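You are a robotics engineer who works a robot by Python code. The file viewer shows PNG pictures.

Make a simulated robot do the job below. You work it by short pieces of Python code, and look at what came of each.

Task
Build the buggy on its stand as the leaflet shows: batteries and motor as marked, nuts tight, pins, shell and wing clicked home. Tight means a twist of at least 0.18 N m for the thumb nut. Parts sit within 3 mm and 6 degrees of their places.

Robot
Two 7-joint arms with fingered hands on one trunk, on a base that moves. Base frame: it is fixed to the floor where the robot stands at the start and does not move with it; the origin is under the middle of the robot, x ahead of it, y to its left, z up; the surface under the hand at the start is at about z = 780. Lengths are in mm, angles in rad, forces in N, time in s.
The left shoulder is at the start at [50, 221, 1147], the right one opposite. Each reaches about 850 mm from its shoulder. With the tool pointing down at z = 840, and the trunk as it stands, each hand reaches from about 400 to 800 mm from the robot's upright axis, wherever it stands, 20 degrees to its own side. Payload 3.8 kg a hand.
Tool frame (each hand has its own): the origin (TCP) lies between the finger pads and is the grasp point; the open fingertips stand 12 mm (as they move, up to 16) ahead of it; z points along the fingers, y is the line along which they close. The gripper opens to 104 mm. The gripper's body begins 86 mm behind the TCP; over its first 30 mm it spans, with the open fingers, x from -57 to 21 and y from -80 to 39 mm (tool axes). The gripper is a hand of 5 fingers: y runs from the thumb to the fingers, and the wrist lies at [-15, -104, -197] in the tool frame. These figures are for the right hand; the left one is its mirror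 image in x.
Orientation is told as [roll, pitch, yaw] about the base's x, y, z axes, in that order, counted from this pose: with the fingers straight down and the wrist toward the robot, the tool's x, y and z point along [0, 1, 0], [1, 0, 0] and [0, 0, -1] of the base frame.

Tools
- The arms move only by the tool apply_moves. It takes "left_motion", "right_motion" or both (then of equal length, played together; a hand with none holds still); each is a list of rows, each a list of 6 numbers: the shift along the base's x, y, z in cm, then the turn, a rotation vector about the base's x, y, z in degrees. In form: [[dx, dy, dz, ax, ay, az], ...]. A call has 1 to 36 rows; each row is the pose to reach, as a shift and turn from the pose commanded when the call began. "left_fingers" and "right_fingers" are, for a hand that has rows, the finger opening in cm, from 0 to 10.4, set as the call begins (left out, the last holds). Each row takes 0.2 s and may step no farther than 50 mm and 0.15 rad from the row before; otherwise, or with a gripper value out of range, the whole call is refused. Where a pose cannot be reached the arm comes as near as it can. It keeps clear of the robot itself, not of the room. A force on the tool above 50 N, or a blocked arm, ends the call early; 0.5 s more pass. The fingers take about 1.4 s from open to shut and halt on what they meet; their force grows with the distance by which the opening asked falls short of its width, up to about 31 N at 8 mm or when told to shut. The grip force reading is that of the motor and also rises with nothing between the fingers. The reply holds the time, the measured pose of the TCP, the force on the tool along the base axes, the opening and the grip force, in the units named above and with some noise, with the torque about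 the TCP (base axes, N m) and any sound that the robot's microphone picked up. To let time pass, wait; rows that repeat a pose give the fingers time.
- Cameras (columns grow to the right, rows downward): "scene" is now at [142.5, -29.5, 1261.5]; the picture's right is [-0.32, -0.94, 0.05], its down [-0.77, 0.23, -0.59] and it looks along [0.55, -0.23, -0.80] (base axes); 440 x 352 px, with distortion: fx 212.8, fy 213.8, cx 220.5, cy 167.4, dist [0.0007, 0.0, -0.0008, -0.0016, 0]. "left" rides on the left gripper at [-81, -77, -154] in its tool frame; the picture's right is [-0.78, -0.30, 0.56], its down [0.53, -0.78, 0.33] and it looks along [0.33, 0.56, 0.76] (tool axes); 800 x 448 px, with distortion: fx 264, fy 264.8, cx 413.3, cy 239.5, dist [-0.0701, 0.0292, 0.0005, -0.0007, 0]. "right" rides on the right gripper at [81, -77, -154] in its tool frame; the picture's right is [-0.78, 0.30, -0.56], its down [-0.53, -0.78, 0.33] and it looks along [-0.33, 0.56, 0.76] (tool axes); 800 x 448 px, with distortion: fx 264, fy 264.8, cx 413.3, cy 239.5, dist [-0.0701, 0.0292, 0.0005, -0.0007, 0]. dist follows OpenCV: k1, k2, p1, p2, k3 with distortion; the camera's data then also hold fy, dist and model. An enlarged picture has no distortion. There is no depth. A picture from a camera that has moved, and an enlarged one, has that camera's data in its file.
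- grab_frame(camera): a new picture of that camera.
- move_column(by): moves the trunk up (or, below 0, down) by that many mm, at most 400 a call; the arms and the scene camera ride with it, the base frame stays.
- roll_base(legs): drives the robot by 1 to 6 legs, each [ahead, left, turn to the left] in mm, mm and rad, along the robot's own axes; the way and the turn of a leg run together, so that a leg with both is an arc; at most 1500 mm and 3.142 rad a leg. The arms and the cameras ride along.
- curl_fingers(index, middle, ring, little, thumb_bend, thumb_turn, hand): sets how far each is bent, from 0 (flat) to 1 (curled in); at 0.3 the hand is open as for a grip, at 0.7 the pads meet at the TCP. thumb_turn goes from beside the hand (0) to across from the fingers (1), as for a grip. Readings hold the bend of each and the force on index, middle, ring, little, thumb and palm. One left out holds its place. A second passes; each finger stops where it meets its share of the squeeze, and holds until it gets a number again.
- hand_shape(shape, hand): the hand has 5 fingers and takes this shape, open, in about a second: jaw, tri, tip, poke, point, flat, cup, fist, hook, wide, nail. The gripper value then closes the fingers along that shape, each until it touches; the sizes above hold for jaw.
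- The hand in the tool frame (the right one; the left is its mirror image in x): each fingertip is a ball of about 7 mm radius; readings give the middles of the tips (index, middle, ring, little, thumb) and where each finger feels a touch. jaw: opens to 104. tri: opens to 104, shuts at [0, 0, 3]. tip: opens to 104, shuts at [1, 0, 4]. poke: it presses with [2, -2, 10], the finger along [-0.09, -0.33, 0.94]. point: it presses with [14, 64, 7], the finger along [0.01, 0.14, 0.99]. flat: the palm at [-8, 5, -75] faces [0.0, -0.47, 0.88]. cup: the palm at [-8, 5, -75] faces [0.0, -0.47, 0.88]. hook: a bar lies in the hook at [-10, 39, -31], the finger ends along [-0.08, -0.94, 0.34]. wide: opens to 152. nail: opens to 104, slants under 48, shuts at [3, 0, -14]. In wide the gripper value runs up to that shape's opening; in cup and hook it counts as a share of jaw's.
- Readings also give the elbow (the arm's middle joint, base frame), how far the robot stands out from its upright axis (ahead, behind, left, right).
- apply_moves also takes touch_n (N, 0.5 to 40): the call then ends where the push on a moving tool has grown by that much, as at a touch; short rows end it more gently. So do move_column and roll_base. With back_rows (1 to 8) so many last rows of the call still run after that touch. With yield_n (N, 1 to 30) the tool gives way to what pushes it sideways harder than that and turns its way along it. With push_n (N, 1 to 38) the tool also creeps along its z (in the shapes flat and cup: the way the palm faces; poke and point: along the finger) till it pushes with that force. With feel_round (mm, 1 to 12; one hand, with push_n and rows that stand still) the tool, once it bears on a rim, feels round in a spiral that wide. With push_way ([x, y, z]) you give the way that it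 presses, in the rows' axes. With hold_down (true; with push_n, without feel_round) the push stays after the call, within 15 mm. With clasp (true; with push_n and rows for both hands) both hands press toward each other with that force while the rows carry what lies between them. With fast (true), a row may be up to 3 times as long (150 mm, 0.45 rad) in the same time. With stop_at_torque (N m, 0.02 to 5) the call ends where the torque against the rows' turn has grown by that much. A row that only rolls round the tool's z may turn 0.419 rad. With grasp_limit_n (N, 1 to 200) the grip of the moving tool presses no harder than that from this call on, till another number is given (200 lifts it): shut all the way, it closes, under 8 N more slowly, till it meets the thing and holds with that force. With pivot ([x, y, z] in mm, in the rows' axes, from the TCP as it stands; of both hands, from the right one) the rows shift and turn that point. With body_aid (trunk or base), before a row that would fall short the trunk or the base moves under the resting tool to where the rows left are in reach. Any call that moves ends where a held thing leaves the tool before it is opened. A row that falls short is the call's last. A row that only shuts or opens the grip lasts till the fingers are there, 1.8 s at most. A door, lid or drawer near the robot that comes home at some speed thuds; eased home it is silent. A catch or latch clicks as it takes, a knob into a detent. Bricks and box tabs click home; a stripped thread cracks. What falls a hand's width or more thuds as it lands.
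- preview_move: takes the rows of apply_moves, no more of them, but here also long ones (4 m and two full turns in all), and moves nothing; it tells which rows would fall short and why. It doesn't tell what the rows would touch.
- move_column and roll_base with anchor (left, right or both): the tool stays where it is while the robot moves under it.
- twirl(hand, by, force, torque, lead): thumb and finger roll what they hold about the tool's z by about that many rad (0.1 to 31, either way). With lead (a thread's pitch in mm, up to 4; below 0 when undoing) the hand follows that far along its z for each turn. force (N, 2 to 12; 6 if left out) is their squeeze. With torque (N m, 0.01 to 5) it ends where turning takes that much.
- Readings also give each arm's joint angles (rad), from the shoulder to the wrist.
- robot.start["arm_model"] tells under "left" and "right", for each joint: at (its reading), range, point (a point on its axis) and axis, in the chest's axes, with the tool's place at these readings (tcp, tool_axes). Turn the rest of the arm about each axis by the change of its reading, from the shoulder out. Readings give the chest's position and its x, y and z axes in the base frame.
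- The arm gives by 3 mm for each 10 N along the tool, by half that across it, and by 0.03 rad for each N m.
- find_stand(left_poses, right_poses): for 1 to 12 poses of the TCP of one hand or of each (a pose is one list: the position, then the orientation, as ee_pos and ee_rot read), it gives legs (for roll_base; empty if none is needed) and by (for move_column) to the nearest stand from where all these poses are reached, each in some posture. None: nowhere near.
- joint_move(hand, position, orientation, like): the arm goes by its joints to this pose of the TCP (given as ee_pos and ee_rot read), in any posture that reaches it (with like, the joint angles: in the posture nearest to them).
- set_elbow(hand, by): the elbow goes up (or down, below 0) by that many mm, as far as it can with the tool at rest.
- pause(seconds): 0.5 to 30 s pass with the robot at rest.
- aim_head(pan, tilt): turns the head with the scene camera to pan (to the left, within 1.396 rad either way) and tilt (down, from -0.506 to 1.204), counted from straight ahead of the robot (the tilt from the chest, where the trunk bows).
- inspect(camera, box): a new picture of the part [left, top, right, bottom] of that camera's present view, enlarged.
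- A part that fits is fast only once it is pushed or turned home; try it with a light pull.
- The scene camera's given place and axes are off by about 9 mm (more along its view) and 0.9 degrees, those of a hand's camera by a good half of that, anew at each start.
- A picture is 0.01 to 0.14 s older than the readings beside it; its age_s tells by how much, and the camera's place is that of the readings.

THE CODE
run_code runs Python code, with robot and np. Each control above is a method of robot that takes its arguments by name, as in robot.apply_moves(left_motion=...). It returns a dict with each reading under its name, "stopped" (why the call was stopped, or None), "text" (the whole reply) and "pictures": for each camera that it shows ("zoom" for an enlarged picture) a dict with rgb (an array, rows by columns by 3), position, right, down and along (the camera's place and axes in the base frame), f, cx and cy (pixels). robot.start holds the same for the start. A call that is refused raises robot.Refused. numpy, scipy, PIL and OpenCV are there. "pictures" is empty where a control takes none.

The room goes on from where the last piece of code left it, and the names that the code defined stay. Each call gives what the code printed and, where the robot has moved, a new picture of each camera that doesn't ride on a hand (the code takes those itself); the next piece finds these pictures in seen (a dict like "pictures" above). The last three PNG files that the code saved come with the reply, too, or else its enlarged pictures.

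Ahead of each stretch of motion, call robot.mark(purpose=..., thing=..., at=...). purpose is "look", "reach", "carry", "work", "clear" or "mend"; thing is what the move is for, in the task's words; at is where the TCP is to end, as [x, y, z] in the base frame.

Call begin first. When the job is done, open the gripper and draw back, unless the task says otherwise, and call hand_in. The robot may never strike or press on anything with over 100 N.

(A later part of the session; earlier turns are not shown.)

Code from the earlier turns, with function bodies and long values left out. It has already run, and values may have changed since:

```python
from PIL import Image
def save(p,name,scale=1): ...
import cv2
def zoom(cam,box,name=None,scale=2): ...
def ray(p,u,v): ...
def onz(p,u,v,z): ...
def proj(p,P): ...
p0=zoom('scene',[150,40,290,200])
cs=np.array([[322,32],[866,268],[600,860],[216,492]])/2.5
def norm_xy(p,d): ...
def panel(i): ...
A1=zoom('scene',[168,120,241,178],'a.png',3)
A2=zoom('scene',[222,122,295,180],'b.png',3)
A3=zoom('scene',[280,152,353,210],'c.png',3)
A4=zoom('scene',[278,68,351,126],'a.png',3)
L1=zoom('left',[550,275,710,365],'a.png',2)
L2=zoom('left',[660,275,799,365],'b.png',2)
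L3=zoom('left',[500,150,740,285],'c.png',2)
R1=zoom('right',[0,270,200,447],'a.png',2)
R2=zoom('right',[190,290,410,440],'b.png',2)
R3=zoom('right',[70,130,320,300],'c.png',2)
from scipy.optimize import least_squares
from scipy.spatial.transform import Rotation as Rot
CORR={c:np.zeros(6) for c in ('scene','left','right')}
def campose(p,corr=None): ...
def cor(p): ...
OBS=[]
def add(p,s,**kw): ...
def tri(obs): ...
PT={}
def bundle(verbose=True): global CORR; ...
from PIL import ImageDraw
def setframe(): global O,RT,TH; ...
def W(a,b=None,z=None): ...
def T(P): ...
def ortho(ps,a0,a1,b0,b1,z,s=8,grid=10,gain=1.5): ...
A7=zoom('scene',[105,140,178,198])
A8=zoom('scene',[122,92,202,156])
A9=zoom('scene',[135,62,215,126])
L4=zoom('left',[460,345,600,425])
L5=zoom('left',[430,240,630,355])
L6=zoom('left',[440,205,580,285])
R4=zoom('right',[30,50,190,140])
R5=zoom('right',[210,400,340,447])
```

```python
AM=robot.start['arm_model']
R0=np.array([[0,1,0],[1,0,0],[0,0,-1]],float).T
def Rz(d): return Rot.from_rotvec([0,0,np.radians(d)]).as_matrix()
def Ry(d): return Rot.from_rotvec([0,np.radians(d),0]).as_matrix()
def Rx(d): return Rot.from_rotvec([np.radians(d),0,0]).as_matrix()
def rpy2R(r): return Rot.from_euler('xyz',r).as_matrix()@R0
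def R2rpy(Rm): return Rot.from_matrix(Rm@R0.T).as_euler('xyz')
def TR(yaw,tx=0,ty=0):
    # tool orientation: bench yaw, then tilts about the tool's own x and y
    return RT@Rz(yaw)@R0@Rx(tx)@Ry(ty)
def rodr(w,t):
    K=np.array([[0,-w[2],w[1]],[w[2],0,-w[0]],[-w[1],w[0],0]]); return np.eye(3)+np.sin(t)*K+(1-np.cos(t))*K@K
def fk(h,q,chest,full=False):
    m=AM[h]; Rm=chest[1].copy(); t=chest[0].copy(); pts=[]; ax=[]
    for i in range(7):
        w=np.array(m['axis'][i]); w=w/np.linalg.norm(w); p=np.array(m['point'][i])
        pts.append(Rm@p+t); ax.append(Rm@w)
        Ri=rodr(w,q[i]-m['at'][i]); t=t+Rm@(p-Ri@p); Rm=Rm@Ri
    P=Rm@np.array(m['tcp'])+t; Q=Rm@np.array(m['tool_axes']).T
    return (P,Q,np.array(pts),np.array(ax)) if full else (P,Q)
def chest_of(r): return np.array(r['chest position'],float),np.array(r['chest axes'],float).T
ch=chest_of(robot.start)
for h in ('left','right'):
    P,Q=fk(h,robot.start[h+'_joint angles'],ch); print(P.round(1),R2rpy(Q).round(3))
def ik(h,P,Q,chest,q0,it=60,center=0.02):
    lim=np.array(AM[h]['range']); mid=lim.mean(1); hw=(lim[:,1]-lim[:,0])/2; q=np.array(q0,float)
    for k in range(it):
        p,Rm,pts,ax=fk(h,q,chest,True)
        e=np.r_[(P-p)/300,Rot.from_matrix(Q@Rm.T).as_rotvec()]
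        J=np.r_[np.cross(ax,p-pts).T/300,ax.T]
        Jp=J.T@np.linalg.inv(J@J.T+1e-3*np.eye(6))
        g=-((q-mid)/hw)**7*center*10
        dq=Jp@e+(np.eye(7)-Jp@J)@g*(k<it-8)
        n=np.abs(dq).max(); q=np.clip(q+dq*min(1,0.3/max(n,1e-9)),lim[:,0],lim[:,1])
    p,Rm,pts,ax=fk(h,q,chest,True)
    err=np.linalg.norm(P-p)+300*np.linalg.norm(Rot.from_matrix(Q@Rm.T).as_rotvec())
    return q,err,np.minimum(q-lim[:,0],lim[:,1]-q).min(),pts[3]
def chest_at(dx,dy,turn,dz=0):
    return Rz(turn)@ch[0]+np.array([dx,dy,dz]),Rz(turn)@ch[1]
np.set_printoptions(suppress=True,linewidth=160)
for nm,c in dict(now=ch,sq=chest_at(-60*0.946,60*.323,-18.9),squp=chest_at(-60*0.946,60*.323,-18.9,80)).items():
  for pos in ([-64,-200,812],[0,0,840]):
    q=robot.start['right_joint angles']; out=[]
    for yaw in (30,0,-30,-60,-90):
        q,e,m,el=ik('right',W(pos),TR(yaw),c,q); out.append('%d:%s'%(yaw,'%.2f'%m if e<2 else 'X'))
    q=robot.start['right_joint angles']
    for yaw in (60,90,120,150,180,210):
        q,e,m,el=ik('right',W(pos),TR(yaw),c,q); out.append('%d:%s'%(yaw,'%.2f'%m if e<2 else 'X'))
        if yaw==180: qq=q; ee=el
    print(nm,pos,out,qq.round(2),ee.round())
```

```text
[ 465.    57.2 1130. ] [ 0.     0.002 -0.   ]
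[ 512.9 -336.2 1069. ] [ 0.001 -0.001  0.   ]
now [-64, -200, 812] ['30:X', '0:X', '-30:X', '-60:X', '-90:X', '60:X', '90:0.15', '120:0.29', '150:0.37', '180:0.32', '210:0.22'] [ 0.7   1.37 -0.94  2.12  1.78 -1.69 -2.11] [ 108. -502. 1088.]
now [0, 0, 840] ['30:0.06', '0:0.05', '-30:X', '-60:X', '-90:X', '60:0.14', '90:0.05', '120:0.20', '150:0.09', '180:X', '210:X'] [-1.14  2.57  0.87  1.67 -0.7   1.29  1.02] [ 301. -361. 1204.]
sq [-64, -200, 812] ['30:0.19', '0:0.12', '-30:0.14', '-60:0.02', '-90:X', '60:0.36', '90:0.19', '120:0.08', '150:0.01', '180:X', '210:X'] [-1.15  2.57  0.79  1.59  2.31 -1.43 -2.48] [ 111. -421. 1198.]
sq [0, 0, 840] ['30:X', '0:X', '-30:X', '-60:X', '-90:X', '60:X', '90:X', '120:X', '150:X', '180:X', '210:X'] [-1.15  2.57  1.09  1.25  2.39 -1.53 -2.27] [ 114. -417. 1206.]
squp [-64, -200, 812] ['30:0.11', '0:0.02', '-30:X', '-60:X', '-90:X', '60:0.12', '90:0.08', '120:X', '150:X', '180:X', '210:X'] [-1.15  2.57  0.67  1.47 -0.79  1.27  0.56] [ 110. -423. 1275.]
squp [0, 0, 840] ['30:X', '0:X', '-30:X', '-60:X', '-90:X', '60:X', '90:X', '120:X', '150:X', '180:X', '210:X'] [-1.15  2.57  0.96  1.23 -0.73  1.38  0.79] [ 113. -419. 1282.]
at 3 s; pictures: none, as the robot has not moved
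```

```python
rng=np.random.default_rng(0)
def sols(h,P,Q,c,n=14):
    lim=np.array(AM[h]['range']); out=[]
    for k in range(n):
        q0=np.array([rng.uniform(-.3,1.4),rng.uniform(0.1,1.4),rng.uniform(-1.2,1.2),1.7,rng.uniform(-2.5,2.5),rng.choice([-1.2,1.2]),rng.uniform(-2.5,2.5)])
        q,e,m,el=ik(h,P,Q,c,q0,it=40)
        if e<2: out.append((m,q,el))
    return out
import time; t=time.time()
for nm,c in dict(now=ch,sq60=chest_at(-60*0.946,60*.323,-18.9),sq130=chest_at(-130*0.946,130*.323,-18.9)).items():
  for pos in ([-64,-200,812],[0,0,840]):
    print(nm,pos)
    for yaw in (-90,-45,0,45,90,135,180):
        s=sols('right',W(pos),TR(yaw),c); line='  %4d'%yaw
        for sg in (-1,1):
            ss=[x for x in s if np.sign(x[1][5])==sg]
            if ss:
                b=max(ss,key=lambda x:x[0]); line+='  m%.2f %s el%s'%(b[0],b[1].round(1),b[2].round(-1))
            else: line+='   --'
        print(line)
print(time.time()-t)
```

```text
now [-64, -200, 812]
   -90  m0.02 [-0.2 -0.3 -0.1  2.4 -1.1 -2.   1.3] el[ -20. -120.  880.]  m0.07 [-0.9  2.4  0.4  2.4 -1.7  1.4  0.2] el[ 240. -420. 1240.]
   -45   --   --
     0   --   --
    45   --   --
    90  m0.15 [-0.6  0.6  0.6  2.4  1.4 -1.5 -1.1] el[ -90. -400.  960.]  m0.15 [-0.1  2.3 -0.7  2.4  0.3  0.3  0.7] el[ 120. -460. 1310.]
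   135  m0.34 [-0.5  1.2  0.3  2.2  1.8 -1.5 -1.6] el[  10. -490. 1040.]  m0.34 [-0.1  1.9 -0.4  2.2 -0.9  1.   1.2] el[  90. -500. 1210.]
   180  m0.27 [ 0.5  1.3 -0.8  2.1  1.8 -1.7 -2.1] el[ 100. -500. 1080.]  m0.39 [-0.7  2.   0.3  2.1 -1.   1.3  0.9] el[ 170. -480. 1210.]
now [0, 0, 840]
   -90  m0.02 [ 1.9  0.4 -2.   1.8  1.7 -1.8 -3. ] el[ 330. -310. 1170.]  m0.30 [ 1.9  0.4 -2.1  1.8 -1.4  1.7  0.1] el[ 330. -300. 1190.]
   -45  m0.08 [ 0.1 -0.3 -0.5  2.1 -1.1 -1.9  1. ] el[  50. -120.  870.]  m0.32 [ 1.9  0.4 -2.1  2.1 -1.9  1.7 -0.3] el[ 320. -320. 1200.]
     0  m0.12 [-0.1 -0.1 -0.4  2.4 -0.5 -1.7  0.5] el[  20. -190.  860.]  m0.12 [-0.  -0.  -0.4  2.4  2.6  1.7 -2.6] el[  20. -200.  860.]
    45  m0.09 [-0.8  2.3  0.5  2.4  0.5 -0.7  1.6] el[ 230. -430. 1240.]  m0.09 [ 1.1  1.2 -1.3  2.4 -2.5  1.1 -2.2] el[ 160. -480. 1070.]
    90  m0.31 [ 0.3  0.7 -0.3  2.2  1.1 -1.4 -0.5] el[ 110. -410.  930.]  m0.31 [ 0.2  0.5 -0.2  2.2 -2.1  1.6  2.5] el[ 100. -360.  890.]
   135  m0.62 [ 1.   0.9 -1.   1.9  1.8 -1.4 -1.2] el[ 210. -440. 1030.]  m0.62 [ 1.7  1.  -1.9  1.9 -1.   1.   1.8] el[ 240. -450. 1140.]
   180  m0.53 [ 1.7  0.7 -1.9  1.7  2.2 -1.5 -2. ] el[ 290. -390. 1140.]  m0.37 [ 1.4  0.7 -1.5  1.7 -1.2  1.6  1.3] el[ 280. -390. 1080.]
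sq60 [-64, -200, 812]
   -90  m0.07 [ 1.6  0.7 -1.9  2.   1.2 -1.9  2.9] el[  90. -440. 1120.]  m0.26 [ 1.8  0.6 -2.1  2.  -1.8  1.8 -0.2] el[ 110. -430. 1160.]
   -45  m0.23 [-0.  -0.1 -0.3  2.3 -0.7 -1.7  0.8] el[ -90. -160.  860.]  m0.23 [-0.  -0.1 -0.3  2.3  2.4  1.7 -2.4] el[ -90. -150.  860.]
     0  m0.12 [-0.9  2.2  0.4  2.4  0.5 -0.9  1.9] el[  10. -470. 1230.]  m0.12 [ 0.5  1.2 -0.9  2.4 -2.7  1.3 -2. ] el[-100. -470. 1030.]
    45  m0.27 [-0.7  2.2  0.2  2.2  0.5 -0.2  1.1] el[ -10. -470. 1250.]  m0.27 [ 0.   0.3  0.1  2.2 -2.4  1.6  2.6] el[-110. -280.  860.]
    90  m0.56 [ 0.6  1.1 -0.6  1.9  1.6 -1.2 -1. ] el[ -80. -470. 1020.]  m0.51 [ 0.3  0.8 -0.3  1.9 -1.7  1.5  2.1] el[ -80. -420.  950.]
   135  m0.38 [ 1.   0.9 -1.   1.7  1.8 -1.6 -1.7] el[   0. -460. 1030.]  m0.57 [ 1.3  1.  -1.5  1.7 -1.2  1.4  1.4] el[  10. -480. 1080.]
   180  m0.24 [ 1.5  0.8 -1.7  1.6  1.9 -1.8 -2.3] el[  80. -450. 1090.]  m0.30 [ 1.6  0.7 -1.8  1.6 -1.2  1.7  0.8] el[  80. -450. 1110.]
sq60 [0, 0, 840]
   -90   --  m0.24 [ 1.8 -0.1 -2.1  1.3 -1.5  1.8 -0.3] el[ 210. -250. 1170.]
   -45  m0.07 [ 0.4 -0.3 -0.7  1.7 -0.8 -1.9  1.1] el[  50. -140.  890.]  m0.34 [ 1.8  0.1 -1.9  1.7 -2.   1.7 -0.7] el[ 190. -310. 1160.]
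     0  m0.34 [ 0.4 -0.1 -0.6  2.  -0.3 -1.7  0.6] el[  20. -200.  870.]  m0.42 [ 1.6  0.5 -1.8  2.  -2.4  1.4 -1.5] el[ 140. -390. 1110.]
    45  m0.55 [ 0.6  0.3 -0.7  2.   0.6 -1.4  0.1] el[  30. -330.  910.]  m0.55 [ 1.8  0.6 -2.   2.  -2.2  0.7 -2.3] el[ 110. -430. 1160.]
    90  m0.84 [ 1.1  0.6 -1.2  1.7  1.5 -1.2 -0.7] el[  90. -400. 1010.]  m0.54 [ 1.   0.5 -0.9  1.7 -1.8  1.3  2.5] el[  80. -380.  970.]
   135  m0.47 [ 1.3  0.3 -1.3  1.3  1.8 -1.5 -1.5] el[ 150. -350. 1040.]  m0.63 [ 1.7  0.3 -1.9  1.3 -0.7  1.2  1.5] el[ 170. -360. 1140.]
   180  m0.18 [ 1.5  0.  -1.6  0.9  2.  -1.8 -2.3] el[ 200. -280. 1090.]  m0.24 [ 1.6  0.  -1.8  0.9 -1.   1.8  0.9] el[ 200. -280. 1110.]
sq130 [-64, -200, 812]
   -90  m0.18 [ 1.6  0.6 -1.9  1.7  1.2 -1.8  2.7] el[  50. -400. 1120.]  m0.27 [ 1.8  0.5 -2.   1.7 -1.8  1.7 -0.4] el[  60. -390. 1150.]
   -45  m0.30 [ 0.2 -0.1 -0.2  2.  -0.6 -1.7  0.8] el[ -90. -170.  860.]  m0.38 [ 1.5  0.8 -1.8  2.  -2.4  1.6 -1. ] el[ -10. -440. 1100.]
     0  m0.35 [ 0.2  0.5 -0.3  2.2  0.2 -1.5  0.5] el[-150. -320.  890.]  m0.29 [ 1.1  1.1 -1.4  2.2 -2.6  1.1 -1.9] el[-100. -460. 1070.]
    45  m0.52 [ 0.4  0.8 -0.3  2.   1.  -1.2 -0.2] el[-150. -400.  950.]  m0.33 [ 0.3  0.4 -0.1  2.  -2.3  1.5  2.7] el[-130. -320.  890.]
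    90  m0.73 [ 0.9  0.9 -0.8  1.7  1.7 -1.3 -1.1] el[ -90. -440. 1020.]  m0.85 [ 1.1  1.  -1.1  1.7 -1.3  1.1  2. ] el[ -80. -450. 1050.]
   135  m0.43 [ 1.3  0.8 -1.4  1.3  2.  -1.6 -1.8] el[  -0. -420. 1070.]  m0.48 [ 1.4  0.8 -1.5  1.3 -1.1  1.5  1.3] el[   0. -430. 1080.]
   180  m0.19 [ 1.5  0.6 -1.7  1.2  1.9 -1.8 -2.5] el[  60. -390. 1100.]  m0.25 [ 1.6  0.5 -1.9  1.2 -1.1  1.8  0.6] el[  60. -390. 1120.]
sq130 [0, 0, 840]
   -90   --  m0.17 [ 1.7 -0.2 -1.9  0.9 -1.7  1.8 -0.5] el[ 140. -200. 1130.]
   -45  m0.27 [ 1.5  0.1 -1.7  1.4  0.9 -1.7  2.1] el[ 120. -290. 1100.]  m0.41 [ 1.7  0.1 -1.9  1.4 -2.1  1.6 -1. ] el[ 130. -280. 1140.]
     0  m0.48 [ 1.   0.3 -1.1  1.7  0.3 -1.5  1.1] el[  40. -320.  970.]  m0.50 [ 1.6  0.4 -1.8  1.7 -2.4  1.3 -1.6] el[  90. -360. 1110.]
    45  m0.84 [ 1.1  0.5 -1.2  1.7  0.9 -1.1  0.3] el[  30. -370. 1010.]  m0.36 [ 1.6  0.6 -1.7  1.7 -2.   0.8 -2.6] el[  50. -390. 1110.]
    90  m0.76 [ 1.2  0.4 -1.1  1.3  1.5 -1.2 -0.9] el[  60. -340. 1010.]  m0.79 [ 1.6  0.4 -1.8  1.3 -1.1  0.9  2.2] el[  80. -370. 1120.]
   135   --  m0.46 [ 1.5  0.1 -1.6  0.7 -1.1  1.6  1.3] el[ 130. -270. 1090.]
   180   --   --
11.379284858703613
at 3 s; pictures: none, as the robot has not moved
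```

```python
LAST=robot.start
def show(r,hs=('left','right'),tips=False):
    global LAST
    LAST=r
    print('t',r['t'],'stopped:',r['stopped'])
    for h in hs:
        Rm=RT.T@rpy2R(r[h+'_ee_rot'])
        yaw=np.degrees(np.arctan2(Rm[1,1],Rm[0,1]))
        print(h,'T',T(r[h+'_ee_pos']).round(1),'yaw %.1f'%yaw,'z',Rm[:,2].round(3),'F',(np.array(r[h+'_ft_force'])@RT).round(1),'M',(np.array(r[h+'_torque'])@RT).round(2),'w',r[h+'_grip_width'],'gf',r[h+'_grip_force'],'ff',r[h+'_finger forces'])
        print('   q',np.round(r[h+'_joint angles'],2),'el',T(r[h+'_elbow']).round())
        if tips: print('   tips',r[h+'_fingertips'],r[h+'_bend'])
    known=('t:','left_','right_','trunk travel','robot x','stands out','chest','head pan')
    for l in r['text'].split('\n'):
        if not l.startswith(known) or 'touch' in l: print('  >',l)
robot.mark(purpose='reach',thing='batteries',at=list(W(-64,-166,815).round()))
r=robot.roll_base(legs=[[-80,14,float(TH)]])
show(r); print(r['robot x, y, heading'],T([*r['robot x, y, heading'][:2],0]),r['stands out'])
r=robot.hand_shape(shape='tip',hand='right'); show(r,['right'],True)
```

```text
t 5.0 stopped: None
left T [ -19.5   48.4 1129.3] yaw -0.1 z [ 0.  0. -1.] F [-0.7  0.5  0.5] M [-0.02 -0.03  0.03] w 103.6 gf 0.0 ff [0.0, 0.0, 0.0, 0.1, 0.0, 0.0]
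   q [ 1.61  0.49 -0.91  1.99  1.03 -2.01  1.15] el [-165.  329. 1138.]
right T [  28.6 -345.1 1066.9] yaw -0.0 z [ 0.002 -0.001 -1.   ] F [-0.2  0.6  0.8] M [ 0.01 -0.04 -0.03] w 104.0 gf 0.1 ff [0.0, 0.0, 0.1, 0.0, 0.0, 0.0]
   q [-0.07  2.01  0.35  1.94  1.66 -0.95  0.61] el [-377. -490. 1270.]
[-80.6, 24.7, -0.334] [-488.36326382  -11.62869508    0.        ] [589.0, 362.0, 408.0, 558.0]
t 5.9 stopped: None
right T [  29.  -345.6 1066.9] yaw -0.0 z [ 0.001 -0.001 -1.   ] F [ 0.3 -0.5 -0.6] M [-0.05 -0.02 -0.04] w 97.7 gf 0.1 ff [0.1, 0.0, 0.0, 0.0, 0.0, 0.0]
   q [-0.07  2.01  0.35  1.94  1.66 -0.95  0.61] el [-376. -492. 1272.]
   tips [[-0.4, 57.9, 1.5], [-9.0, -2.8, -43.3], [-25.3, -7.8, -50.4], [-36.5, -8.9, -55.9], [0.3, -59.0, 2.0]] [0.31, 0.9, 0.92, 0.92, 0.3, 0.97]
at 6 s; pictures: scene
```

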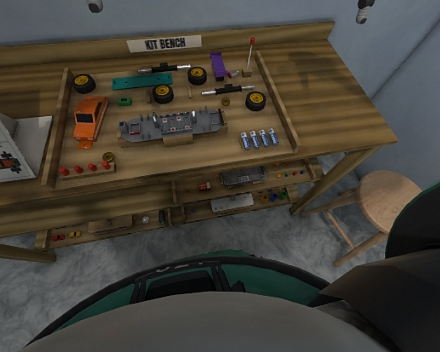

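```python
def grab(cam):
    p=robot.grab_frame(camera=cam)['pictures'][cam]; p['cam']=cam; return p
def look(cam,c,rad=30,g=None,world=False):
    g=g or grab(cam); q=cor(g); P=np.array(c,float) if world else W(c)
    pts=np.array([P+rad*s*np.array(q[k]) for k in ('right','down') for s in (1,-1)])
    uv=proj(q,pts); H_,W_=g['rgb'].shape[:2]; m=proj(q,P)[0]
    if not(0<=m[0]<W_ and 0<=m[1]<H_) or (P-q['position'])@q['along']<=0: return None
    w=max(np.ptp(uv[:,0]),np.ptp(uv[:,1])*W_/H_,W_/8); h=w*H_/W_
    box=[max(0,m[0]-w/2),max(0,m[1]-h/2),min(W_-1,m[0]+w/2),min(H_-1,m[1]+h/2)]
    p=zoom(cam,[int(round(x)) for x in box]); p['cam']=cam; return p
def patch(p,P,half,s=5):
    k=(np.arange(int(2*half*s))+.5)/s-half
    B,A=np.meshgrid(-k,-k); X=P+np.stack([A.ravel(),B.ravel(),0*A.ravel()],1)@RT.T
    uv=proj(cor(p),X).reshape(A.shape+(2,)).astype(np.float32)
    return cv2.remap(p['rgb'],uv[...,0],uv[...,1],cv2.INTER_CUBIC).astype(np.float32)
REF={}
for n,p,hf in [('p1',L1,5),('p2',L1,4.5),('p3',L1,5),('p4',L2,4.5),('m2',L1,4.5),('m4',L1,4.5),('dhL',L3,7),('dhR',L3,7),('w2',L3,10),('w3',L3,10),('shF',L5,7),('rc1',L5,3),('rc3',L5,3),('asock',L1,3.5)]:
    o=[x for x in OBS if x[0] is p and x[1]==n][0]
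    REF[n]=patch(p,onz(cor(p),o[2],o[3],PT[n][2]),hf)
def match(p,n,search=8,s=5):
    t=REF[n]; half=t.shape[0]/2/s
    im=patch(p,PT[n],half+search,s)
    r=cv2.matchTemplate(im,t,cv2.TM_CCOEFF_NORMED); _,mx,_,(x,y)=cv2.minMaxLoc(r)
    def sub(a,b,c): return 0.5*(a-c)/(a-2*b+c) if a-2*b+c<0 else 0
    dx=sub(*r[y,x-1:x+2]) if 0<x<r.shape[1]-1 else 0; dy=sub(*r[y-1:y+2,x]) if 0<y<r.shape[0]-1 else 0
    d=np.array([search-(y+dy)/s,search-(x+dx)/s,0])
    return d,mx,proj(cor(p),PT[n]+RT@d)[0]
def survey(cam,names,store=True,thr=0.8,search=6):
    g=grab(cam); out={}
    for n in names:
        p=look(cam,PT[n],20,g,world=True)
        if p is None: continue
        d,mx,uv=match(p,n,search)
        print(cam,n,d[:2].round(2),'%.2f'%mx, '' if mx>thr else 'skip')
        if mx>thr:
            out[n]=(p,uv)
            if store: OBS.append((p,n,uv[0],uv[1]))
    return out
OBS=[o for o in OBS if not o[1].startswith('mo')]
bundle(False)
for cam in ('scene','left','right'): survey(cam,['p1','p2','p3','p4','dhL','dhR','w2','w3','shF'],store=False)
save(grab('left'),'l.png'); save(grab('right'),'r.png')
```

```text
scene p1 [ 0.69 -3.66] 0.96 
scene p2 [ 0.65 -3.61] 0.94 
scene p3 [ 0.54 -3.8 ] 0.97 
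scene p4 [ 0.5  -3.72] 0.93 
scene dhL [ 1.14 -3.48] 0.78 skip
scene dhR [ 1.24 -3.62] 0.79 skip
scene w2 [ 0.73 -3.7 ] 0.87 
scene w3 [ 0.89 -4.1 ] 0.89 
scene shF [ 0.74 -3.17] 0.91 
left p1 [ 0.55 -5.02] 0.98 
left p2 [ 0.29 -4.89] 0.97 
left p3 [ 0.42 -5.2 ] 0.99 
left p4 [ 0.24 -5.17] 0.98 
left dhL [ 1.34 -5.23] 0.92 
left dhR [ 1.35 -5.47] 0.87 
left w2 [ 1.02 -5.45] 0.86 
left w3 [ 1.47 -6.  ] 0.90 
left shF [ 4.33 -1.02] 0.22 skip
right dhL [ 1.37 -2.37] 0.80 skip
right dhR [ 1.61 -2.72] 0.81 
right w2 [ 1.09 -3.12] 0.79 skip
right w3 [ 2.14 -3.98] 0.86
at 13 s; pictures: l.png, r.png
```

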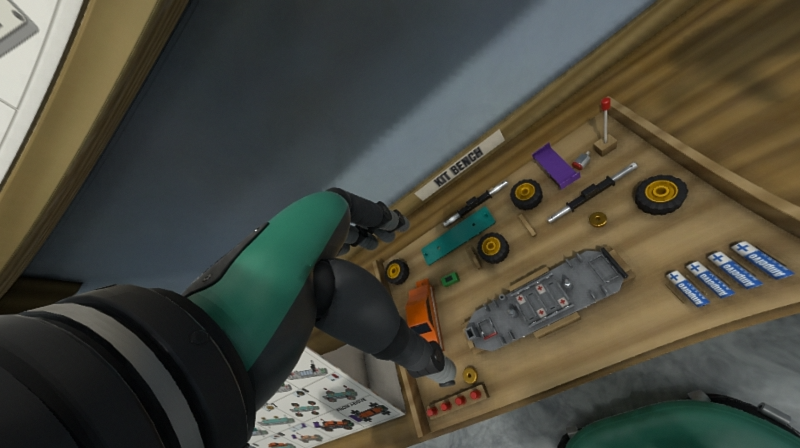

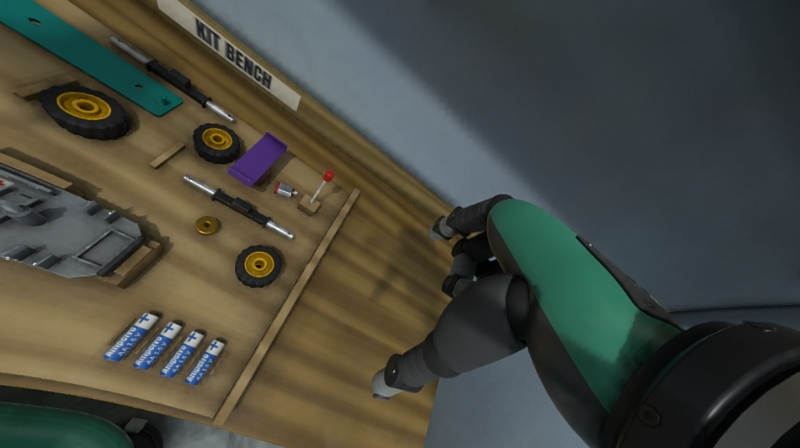

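```python
from scipy.sparse import lil_matrix
for o in OBS: o[0].setdefault('epoch',0)
for p in (A3,A8,A9,L6,R4,R5): p['epoch']=0
EP=np.zeros(3); VIEW={}
def vkey(p):
    if 'vk' not in p:
        for k in VIEW:
            if k[0]==p['cam'] and k[1]==p.get('epoch',1) and np.linalg.norm(np.array(k[2])-p['position'])<0.8 and np.linalg.norm(np.array(k[3])-p['along'])<0.002: p['vk']=k; break
        else:
            k=(p['cam'],p.get('epoch',1),tuple(p['position']),tuple(p['along'])); VIEW[k]=np.zeros(6); p['vk']=k
    return p['vk']
def campose(p,corr=None,ep=None,view=None):
    c=(corr or CORR)[p['cam']]+(view or VIEW)[vkey(p)]; ep=EP if ep is None else ep
    if 'Rm' not in p:
        Rm=np.array([p['right'],p['down'],p['along']],float).T
        U,_,Vt=np.linalg.svd(Rm); p['Rm']=U@Vt
    Rm=p['Rm']; o=np.array(p['position'],float)+Rm@c[:3]; Rm=Rm@Rot.from_rotvec(c[3:]).as_matrix()
    if p.get('epoch',1)==0:
        Q=Rz(np.degrees(ep[2])); o=Q@o+np.array([ep[0],ep[1],0]); Rm=Q@Rm
    return o,Rm
FIX={}   # extra priors on points: name -> (xyz, sigma xyz)
def bundle(verbose=True):
    global CORR,EP
    names=sorted({o[1] for o in OBS})
    names=[n for n in names if n in FIX or len({vkey(o[0]) for o in OBS if o[1]==n})>1]
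    ob=[o for o in OBS if o[1] in names]; views=list({vkey(o[0]):0 for o in ob})
    X0=np.array([PT[n] if n in PT else tri([(o[0],o[2],o[3]) for o in ob if o[1]==n]) for n in names])
    cams=['scene','left','right']
    sig=np.r_[[5,5,8,.01,.01,.01],[3,3,4,.006,.006,.006],[3,3,4,.006,.006,.006],[6,6,.012],np.tile([.3,.3,.3,.001,.001,.001],len(views))]
    nv=len(sig); ni=np.array([names.index(o[1]) for o in ob]); vi=np.array([views.index(vkey(o[0])) for o in ob])
    xy=np.array([[(u-p['cx'])/p['f'],(v-p['cy'])/p['f']] for p,n,u,v in ob])
    rep={vkey(o[0]):o[0] for o in ob}
    fx=[(names.index(n),)+FIX[n] for n in FIX if n in names]
    def res(x):
        corr={c:x[6*i:6*i+6] for i,c in enumerate(cams)}; view={k:x[21+6*i:27+6*i] for i,k in enumerate(views)}
        ps=[campose(rep[k],corr,x[18:21],view) for k in views]
        o=np.array([a for a,b in ps])[vi]; Rm=np.array([b for a,b in ps])[vi]; X=x[nv:].reshape(-1,3)
        c=np.einsum('nij,ni->nj',Rm,X[ni]-o)
        e=(c[:,:2]-xy*c[:,2:])/0.2
        return np.r_[e.ravel(),x[:nv]/sig,np.ravel([(X[i]-P)/s for i,P,s in fx])]
    x0=np.r_[np.concatenate([CORR[c] for c in cams]),EP,np.concatenate([VIEW[k] for k in views]),X0.ravel()]
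    s=least_squares(res,x0,x_scale='jac',loss='soft_l1',f_scale=2.0,max_nfev=25)
    CORR={c:s.x[6*i:6*i+6] for i,c in enumerate(cams)}; EP=s.x[18:21]
    for i,k in enumerate(views): VIEW[k]=s.x[21+6*i:27+6*i]
    for n,X in zip(names,s.x[nv:].reshape(-1,3)): PT[n]=X
    r=s.fun[:2*len(ob)].reshape(-1,2)*0.2
    if verbose:
        print('rms mm',np.sqrt((r**2).mean()).round(3),'EP',EP.round(4),'views',len(views))
        for c in cams: print(c,CORR[c][:3].round(1),np.degrees(CORR[c][3:]).round(2))
        for o,e in zip(ob,r):
            if np.hypot(*e)>0.7: print('big',o[0]['cam'],o[1],e.round(2))
import io,contextlib
with contextlib.redirect_stdout(io.StringIO()):
    for cam in ('scene','left','right'): survey(cam,['p1','p2','p3','p4','dhL','dhR','w2','w3','shF'],search=8,thr=0.77)
bundle(); setframe(); print(O,np.degrees(TH))
for n in PT: print(n,T(PT[n]).round(1),end='; ')
Bs=look('scene',[-64,-204,807],55); Bl=look('left',[-64,-204,807],55); Br=look('right',[-64,-204,807],55)
def stack(ims,name,axis=1):
    Image.fromarray(np.concatenate([np.array(i) for i in ims],axis)).save(name)
stack([ortho(p,-100,-30,-260,-150,812.5,s=6) for p in (Bs,Bl,Br)],'a.png')
```

```text
rms mm 0.1 EP [-2.2642 -3.8085 -0.0007] views 6
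scene [ 8.6  4.2 -7.3] [ 0.19  0.55 -0.4 ]
left [ 1.6 -0.8 -3.3] [0.45 0.36 0.04]
right [-3.7 -5.4  1.3] [-0.91 -0.24 -0.35]
big right w3 [ 0.79 -0.37]
[ 380.89293612 -128.28653587    0.        ] -18.944855204434024
ahole [ 186.8 -235.8  818.7]; asock [ 29.7  49.  848.2]; ax1L [244.3  87.1 809.6]; ax1R [244.4 -58.8 810.3]; ax2L [121.2 -90.  810.6]; ax2R [ 126.2 -236.   810.8]; dhL [202.9 129.  802.9]; dhR [203.1  37.  803.1]; m1 [-17.   26.4 831.5]; m2 [ 16.4   8.6 831.3]; m3 [-16.9  -9.  831.4]; m4 [ 16.4 -26.6 831.5]; nut2 [  77.3 -144.9  811.6]; p1 [ 18.2  26.6 831.3]; p2 [-15.2   8.8 831.3]; p3 [ 18.2  -8.8 831.3]; p4 [-15.1 -26.4 831.7]; studL [  0.   46.1 869.7]; studR [ -0.  -46.1 871.3]; w2 [129.6  25.9 824.8]; w3 [188.7 -80.3 825.1]; mo1 [ 195.8 -172.6  809.2]; mo2 [ 201.9 -191.4  809.3]; mo3 [ 187.1 -194.1  812.5]; mo4 [ 181.9 -176.9  812.3]; nut1 [-53.  168.3 811.4]; pin1 [-83.4 254.4 829.8]; pin2 [-83.5 225.1 829.5]; pin3 [-83.6 195.5 830.1]; pin4 [-83.5 166.2 830. ]; rc1 [127.2 139.5 814. ]; rc2 [125.4 123.9 813.7]; rc3 [115.9 125.  813.8]; rc4 [117.5 140.6 814.5]; shF [ -4.6 228.2 801.9]; shR [149.1 197.2 802. ]; wg2 [ 228.9 -161.5  855.3]; wg3 [ 142.9 -160.8  857. ]; wg4 [ 141.5 -126.2  857.2];
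at 22 s; pictures: a.png
```

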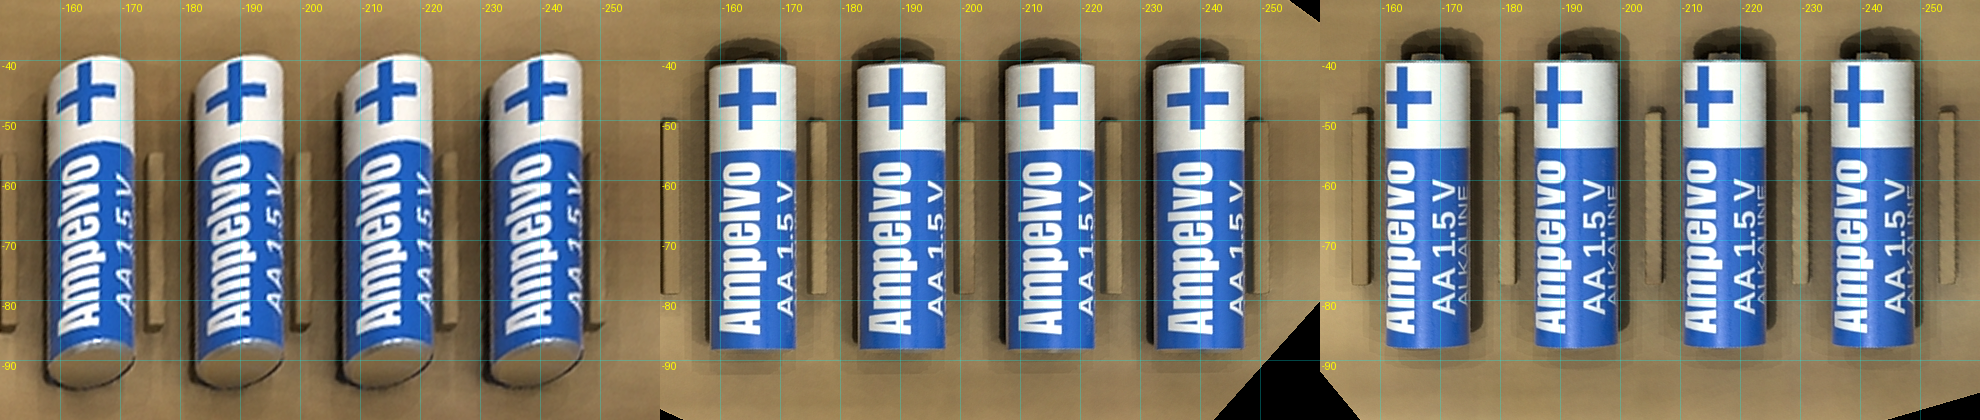

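```python
p0['cam']='scene'; p0['epoch']=0
def onb(p,u,v,b,k=1):
    q=cor(p); o=T(q['position']); d=ray(q,u,v)@RT; return o+d*(b-o[k])/d[k]
def onzT(p,u,v,z): return onb(p,u,v,z,2)
br=onzT(p0,*cs[2],795); bl=onzT(p0,*cs[3],795); print('leaflet bottom',br.round(),bl.round())
n=(bl-br)/np.linalg.norm(bl-br); q=cor(p0); o=T(q['position']); d=ray(q,*cs[1])@RT
print('leaflet top right',(o+d*((br-o)@n)/(d@n)).round())
print('antenna top',onb(A4,1166/3,192/3,186.8,0).round(1))
print('tray wall top',onb(A4,1108/3,378/3,-277).round(1))
from scipy.spatial.transform import Slerp
from scipy.ndimage import gaussian_filter1d
def pose(h,r=None):
    r=r or LAST; return T(r[h+'_ee_pos']),rpy2R(r[h+'_ee_rot'])
def dense(h,wps,v,w,blend):
    P0,Q0=pose(h); Ps=[P0]; Qs=[Rot.from_matrix(Q0)]; S=[0]
    for wp in wps:
        P=np.array(wp[0],float); Q=Rot.from_matrix(wp[1]) if len(wp)>1 and wp[1] is not None else Qs[-1]
        vv=wp[2] if len(wp)>2 else v
        c=max(np.linalg.norm(P-Ps[-1])/vv,(Q*Qs[-1].inv()).magnitude()/w,1e-3)
        Ps.append(P); Qs.append(Q); S.append(S[-1]+c)
    dt=0.05; pad=3*blend; s=np.arange(-pad,S[-1]+pad+dt,dt); sc=np.clip(s,0,S[-1])
    P=np.stack([np.interp(sc,S,np.array(Ps)[:,k]) for k in range(3)],1)
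    qq=Slerp(S,Rot.concatenate(Qs))(sc).as_quat()
    for i in range(1,len(qq)):
        if qq[i]@qq[i-1]<0: qq[i]*=-1
    P=gaussian_filter1d(P,blend/dt,axis=0,mode='nearest',truncate=3); qq=gaussian_filter1d(qq,blend/dt,axis=0,mode='nearest',truncate=3)
    k=int(1.2*blend/dt); P,qq=P[k:len(P)-k],qq[k:len(qq)-k]
    P[-1]=Ps[-1]; qq[-1]=Qs[-1].as_quat()
    return P,qq,len(P)*dt
def rows_for(h,dn,n):
    P,qq,_=dn; P0,Q0=pose(h); idx=np.round(np.arange(1,n+1)/n*(len(P)-1)).astype(int)
    dP=(P[idx]-P0)@RT.T/10; rv=np.degrees((Rot.from_quat(qq[idx])*Rot.from_matrix(Q0).inv()).as_rotvec())
    return np.c_[dP,rv].round(4).tolist()
def go(left=None,right=None,v=40,w=0.135,blend=0.6,lf=None,rf=None,hold=0,preview=False,quiet=False,**kw):
    dn={h:dense(h,x,v,w,blend) for h,x in (('left',left),('right',right)) if x}
    n=int(np.ceil(max(d[2] for d in dn.values()))); args={}
    for h in dn:
        rows=rows_for(h,dn[h],n); args[h+'_motion']=rows+[rows[-1]]*hold
    if preview:
        print(n,'rows;',robot.preview_move(**args)['text']); return
    if lf is not None: args['left_fingers']=lf/10
    if rf is not None: args['right_fingers']=rf/10
    r=robot.apply_moves(**args,**kw)
    global LAST
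    LAST=r
    if not quiet: show(r,list(dn))
    return r
go(left=[([100,140,1010],TR(-90))],right=[([-63.8,-166.6,900],TR(0)),([-63.8,-166.6,850],TR(0),25)],preview=True)
```

```text
leaflet bottom [-73. 336. 795.] [-65. 746. 795.]
leaflet top right [  71.  333. 1050.]
antenna top [ 186.8 -235.8  915. ]
tray wall top [ 246.3 -277.   837.6]
14 rows; every row is in reach
left fingertips at the last pose, as now bent (base frame): [[496.0, -80.0, 1008.0], [511.0, -87.0, 1007.0], [527.0, -93.0, 1011.0], [542.0, -95.0, 1030.0], [539.0, 28.0, 1009.0]]
right fingertips at the last pose, as now bent (base frame): [[321.0, -284.0, 849.0], [260.0, -272.0, 898.0], [252.0, -286.0, 906.0], [247.0, -296.0, 913.0], [210.0, -245.0, 849.0]]
at 24 s; pictures: scene
```

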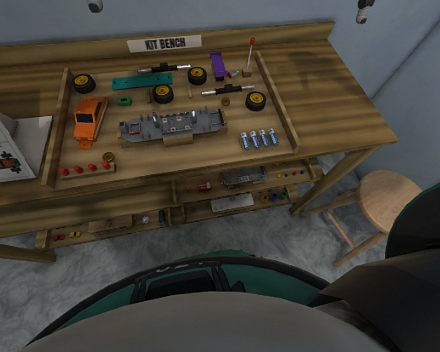

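```python
robot.mark(purpose='reach',thing='first battery',at=list(W(-63.8,-166.6,813).round()))
r=go(left=[([20,200,990],TR(-30))],right=[([-63.8,-170,900],TR(0)),([-63.8,-166.6,845],TR(0),25)],rf=64)
show(r,['right'],True)
g=grab('right'); save(g,'r.png',2); save(grab('left'),'l.png')
p=look('scene',[-64,-180,870],90); save(p,'s.png',2.5)
```

```text
t 27.0 stopped: None
left T [ 19.4 201.3 989.3] yaw -30.0 z [-0.003  0.001 -1.   ] F [-0.6 -0.2 -0.9] M [-0.   -0.02  0.  ] w 103.6 gf 0.0 ff [0.1, 0.0, 0.0, 0.0, 0.1, 0.1]
   q [ 1.22  1.15 -0.89  2.05  1.31 -1.24  0.3 ] el [-299.  476. 1097.]
right T [ -64.3 -165.7  846.7] yaw 0.0 z [ 0.001 -0.001 -1.   ] F [1.  0.9 0.2] M [ 0.   -0.01 -0.02] w 65.9 gf 0.1 ff [0.1, 0.1, 0.0, 0.1, 0.0, 0.1]
   q [-0.78  2.34  0.52  2.39  0.66 -0.93  1.91] el [-246. -423. 1255.]
  > left joints allow a turn about the tool's z of: [3.142, -2.967]
  > right joints allow a turn about the tool's z of: [1.047, -2.793]
t 27.0 stopped: None
right T [ -64.3 -165.7  846.7] yaw 0.0 z [ 0.001 -0.001 -1.   ] F [1.  0.9 0.2] M [ 0.   -0.01 -0.02] w 65.9 gf 0.1 ff [0.1, 0.1, 0.0, 0.1, 0.0, 0.1]
   q [-0.78  2.34  0.52  2.39  0.66 -0.93  1.91] el [-246. -423. 1255.]
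   tips [[-0.1, 38.9, 4.3], [-8.5, -4.6, -47.0], [-24.5, -7.2, -54.9], [-36.0, -8.4, -61.5], [-0.5, -39.6, 3.0]] [0.45, 0.93, 0.95, 0.96, 0.44, 1.0]
  > left joints allow a turn about the tool's z of: [3.142, -2.967]
  > right joints allow a turn about the tool's z of: [1.047, -2.793]
at 27 s; pictures: scene, r.png, l.png, s.png
```

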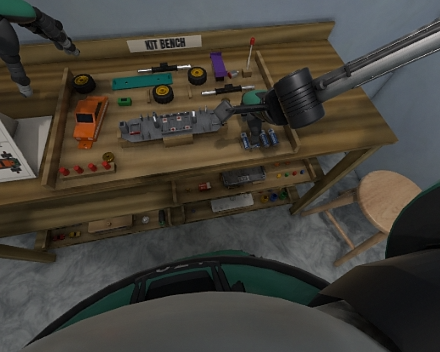

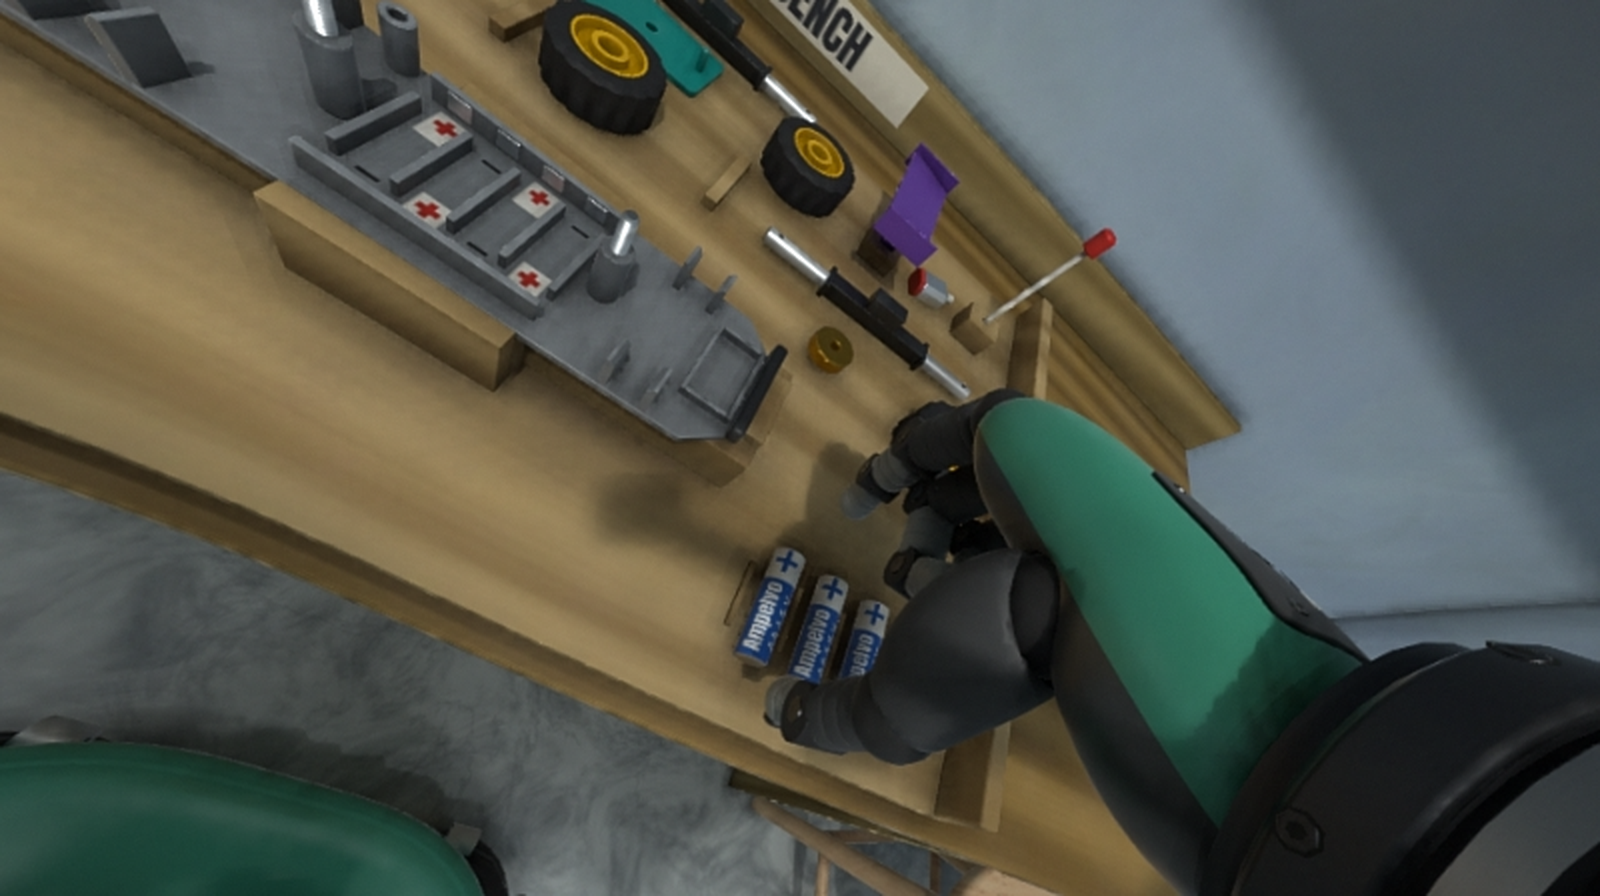

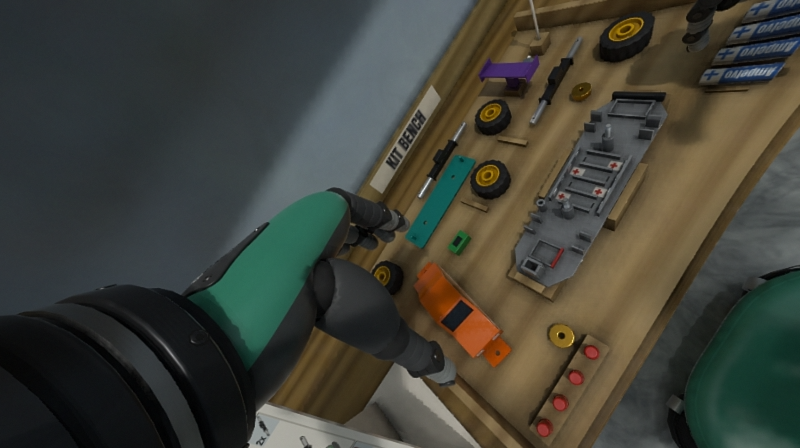

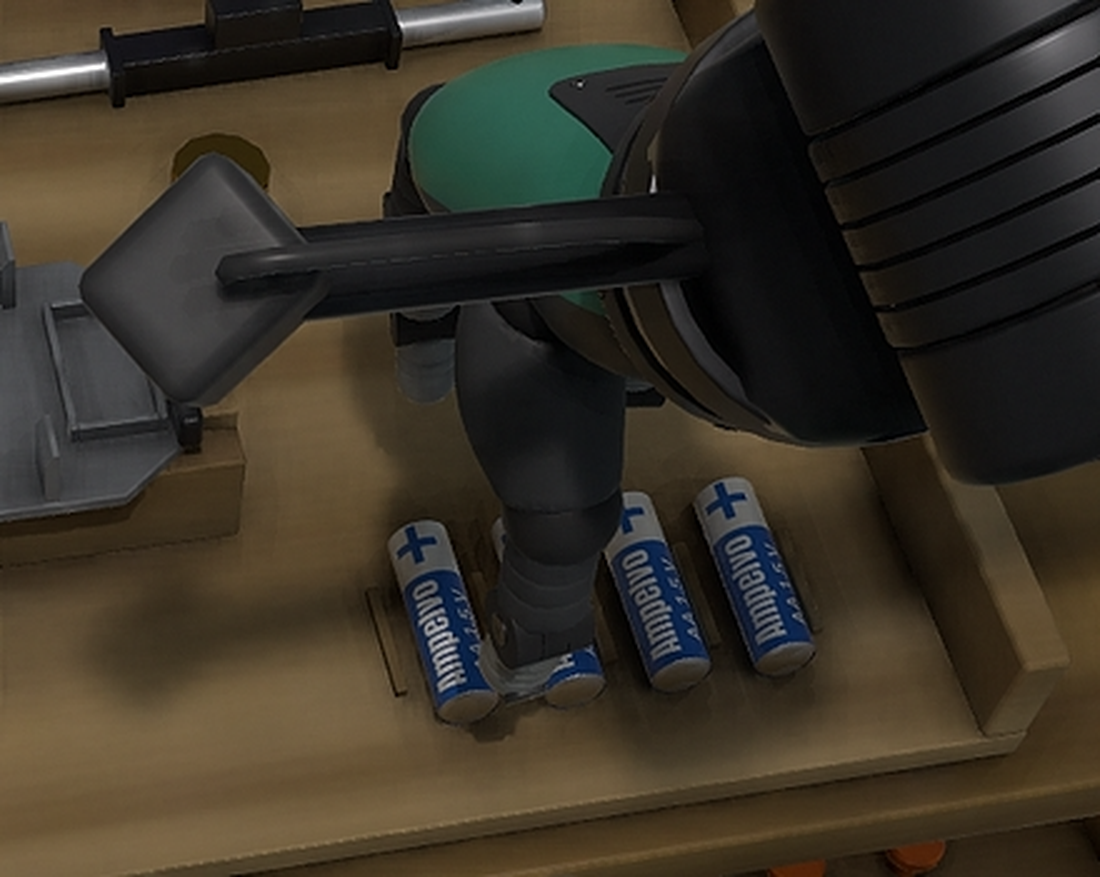

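```python
for i,b in enumerate([-164.2,-190.0,-214.5,-239.2]):
    PT['bp%d'%(i+1)]=W(-46.2,b-0.6,814.9); REF['bp%d'%(i+1)]=patch(Bl,W(-46.2,b,812.5),3.5)
    uv=proj(cor(Bl),W(-46.2,b,812.5))[0]; OBS.append((Bl,'bp%d'%(i+1),*uv))
def matchT(p,n,search=4): return match(p,n,search)
survey('right',['p1','p3','p4','w2','w3','bp1','bp2','bp3'],search=5,thr=0.75)
survey('left',['p1','p2','p3','p4','dhL','dhR','w2','w3','shF','rc1','rc3','bp1','bp2'],search=5,thr=0.78)
survey('scene',['bp1','bp3','bp4'],search=4,thr=0.75)
bundle(); 
for n in ('p1','p2','p3','p4','bp1','bp2','bp3','bp4','studL','studR','dhL','shF','w2','w3'): print(n,T(PT[n]).round(1),end='; ')
def tipsW(h,r=None):
    r=r or LAST; return np.array(r[h+'_ee_pos'])+np.array(r[h+'_fingertips'])@rpy2R(r[h+'_ee_rot']).T
def draw(p,pts=(),balls=(),lines=(),s=2,gain=1.3):
    q=cor(p); im=Image.fromarray(np.clip(p['rgb']*gain,0,255).astype(np.uint8)); im=im.resize((int(im.width*s),int(im.height*s)),Image.LANCZOS); d=ImageDraw.Draw(im)
    f=lambda P:(proj(q,P)+.5)*s-.5
    for P in pts:
        u,v=f(P)[0]; d.line([(u-6,v),(u+6,v)],fill=(0,255,0)); d.line([(u,v-6),(u,v+6)],fill=(0,255,0))
    for P,rad in balls:
        n=P-q['position']; n/=np.linalg.norm(n); e1=np.cross(n,[0.1,0.2,1]); e1/=np.linalg.norm(e1); e2=np.cross(n,e1); t=np.linspace(0,2*np.pi,40)[:,None]
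        d.line([tuple(x) for x in f(P+rad*(np.cos(t)*e1+np.sin(t)*e2))],fill=(255,0,255))
    for Lx in lines: d.line([tuple(x) for x in f(np.array(Lx))],fill=(0,255,0))
    return im
tp=tipsW('right'); bl_=[(tp[0],7),(tp[4],7)]
draw(look('right',pose('right')[0],45),balls=bl_).save('a.png')
draw(look('left',pose('right')[0]+[20,0,0],45),balls=bl_).save('b.png')
draw(look('scene',pose('right')[0],55),balls=bl_,s=3).save('c.png')
```

```text
right p1 [ 0.85 -5.  ] 0.32 skip
right p3 [ 0.79 -4.79] 0.32 skip
right p4 [-5.   2.5] 0.50 skip
right w2 [-3.96  5.  ] 0.08 skip
right w3 [ 5. -5.] 0.25 skip
right bp1 [-4.9   4.42] 0.38 skip
right bp2 [-0.97 -5.  ] 0.46 skip
right bp3 [1.86 2.6 ] 0.20 skip
left p1 [-5.   -1.81] 0.41 skip
left p2 [ 5.   -1.54] 0.41 skip
left p3 [-5.   -1.64] 0.40 skip
left p4 [ 5.   -1.18] 0.39 skip
left dhL [-4.76  5.  ] 0.62 skip
left dhR [-5.  5.] 0.47 skip
left w2 [-4.6  5. ] 0.33 skip
left w3 [1.44 1.78] 0.08 skip
left shF [-3.24  5.  ] 0.59 skip
left rc1 [-3.82  5.  ] 0.69 skip
left rc3 [-4.11  5.  ] 0.64 skip
left bp1 [-3.02  0.44] 0.55 skip
left bp2 [-2.84  1.63] 0.55 skip
scene bp1 [-0.65  1.45] 0.79 
scene bp3 [-0.37  1.85] 0.64 skip
scene bp4 [-0.65  2.11] 0.80 
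rms mm 0.098 EP [-2.221  -3.7015 -0.0007] views 6
scene [ 8.5  4.2 -7.4] [ 0.18  0.57 -0.41]
left [ 1.6 -0.8 -3.3] [0.44 0.36 0.04]
right [-3.6 -5.4  1.3] [-0.93 -0.23 -0.36]
big right w3 [ 0.79 -0.37]
p1 [ 18.2  26.6 831. ]; p2 [-15.2   8.8 831. ]; p3 [ 18.2  -8.8 831.1]; p4 [-15.1 -26.4 831.4]; bp1 [ -46.4 -163.7  814.1]; bp2 [ -46.2 -190.6  814.9]; bp3 [ -46.2 -215.1  814.9]; bp4 [ -46.4 -238.3  814.2]; studL [  0.   46.1 869.5]; studR [ -0.  -46.1 871.2]; dhL [203.  129.1 802.5]; shF [ -4.6 228.4 801.5]; w2 [129.7  25.9 824.5]; w3 [188.8 -80.3 824.8];
at 27 s; pictures: a.png, b.png, c.png
```

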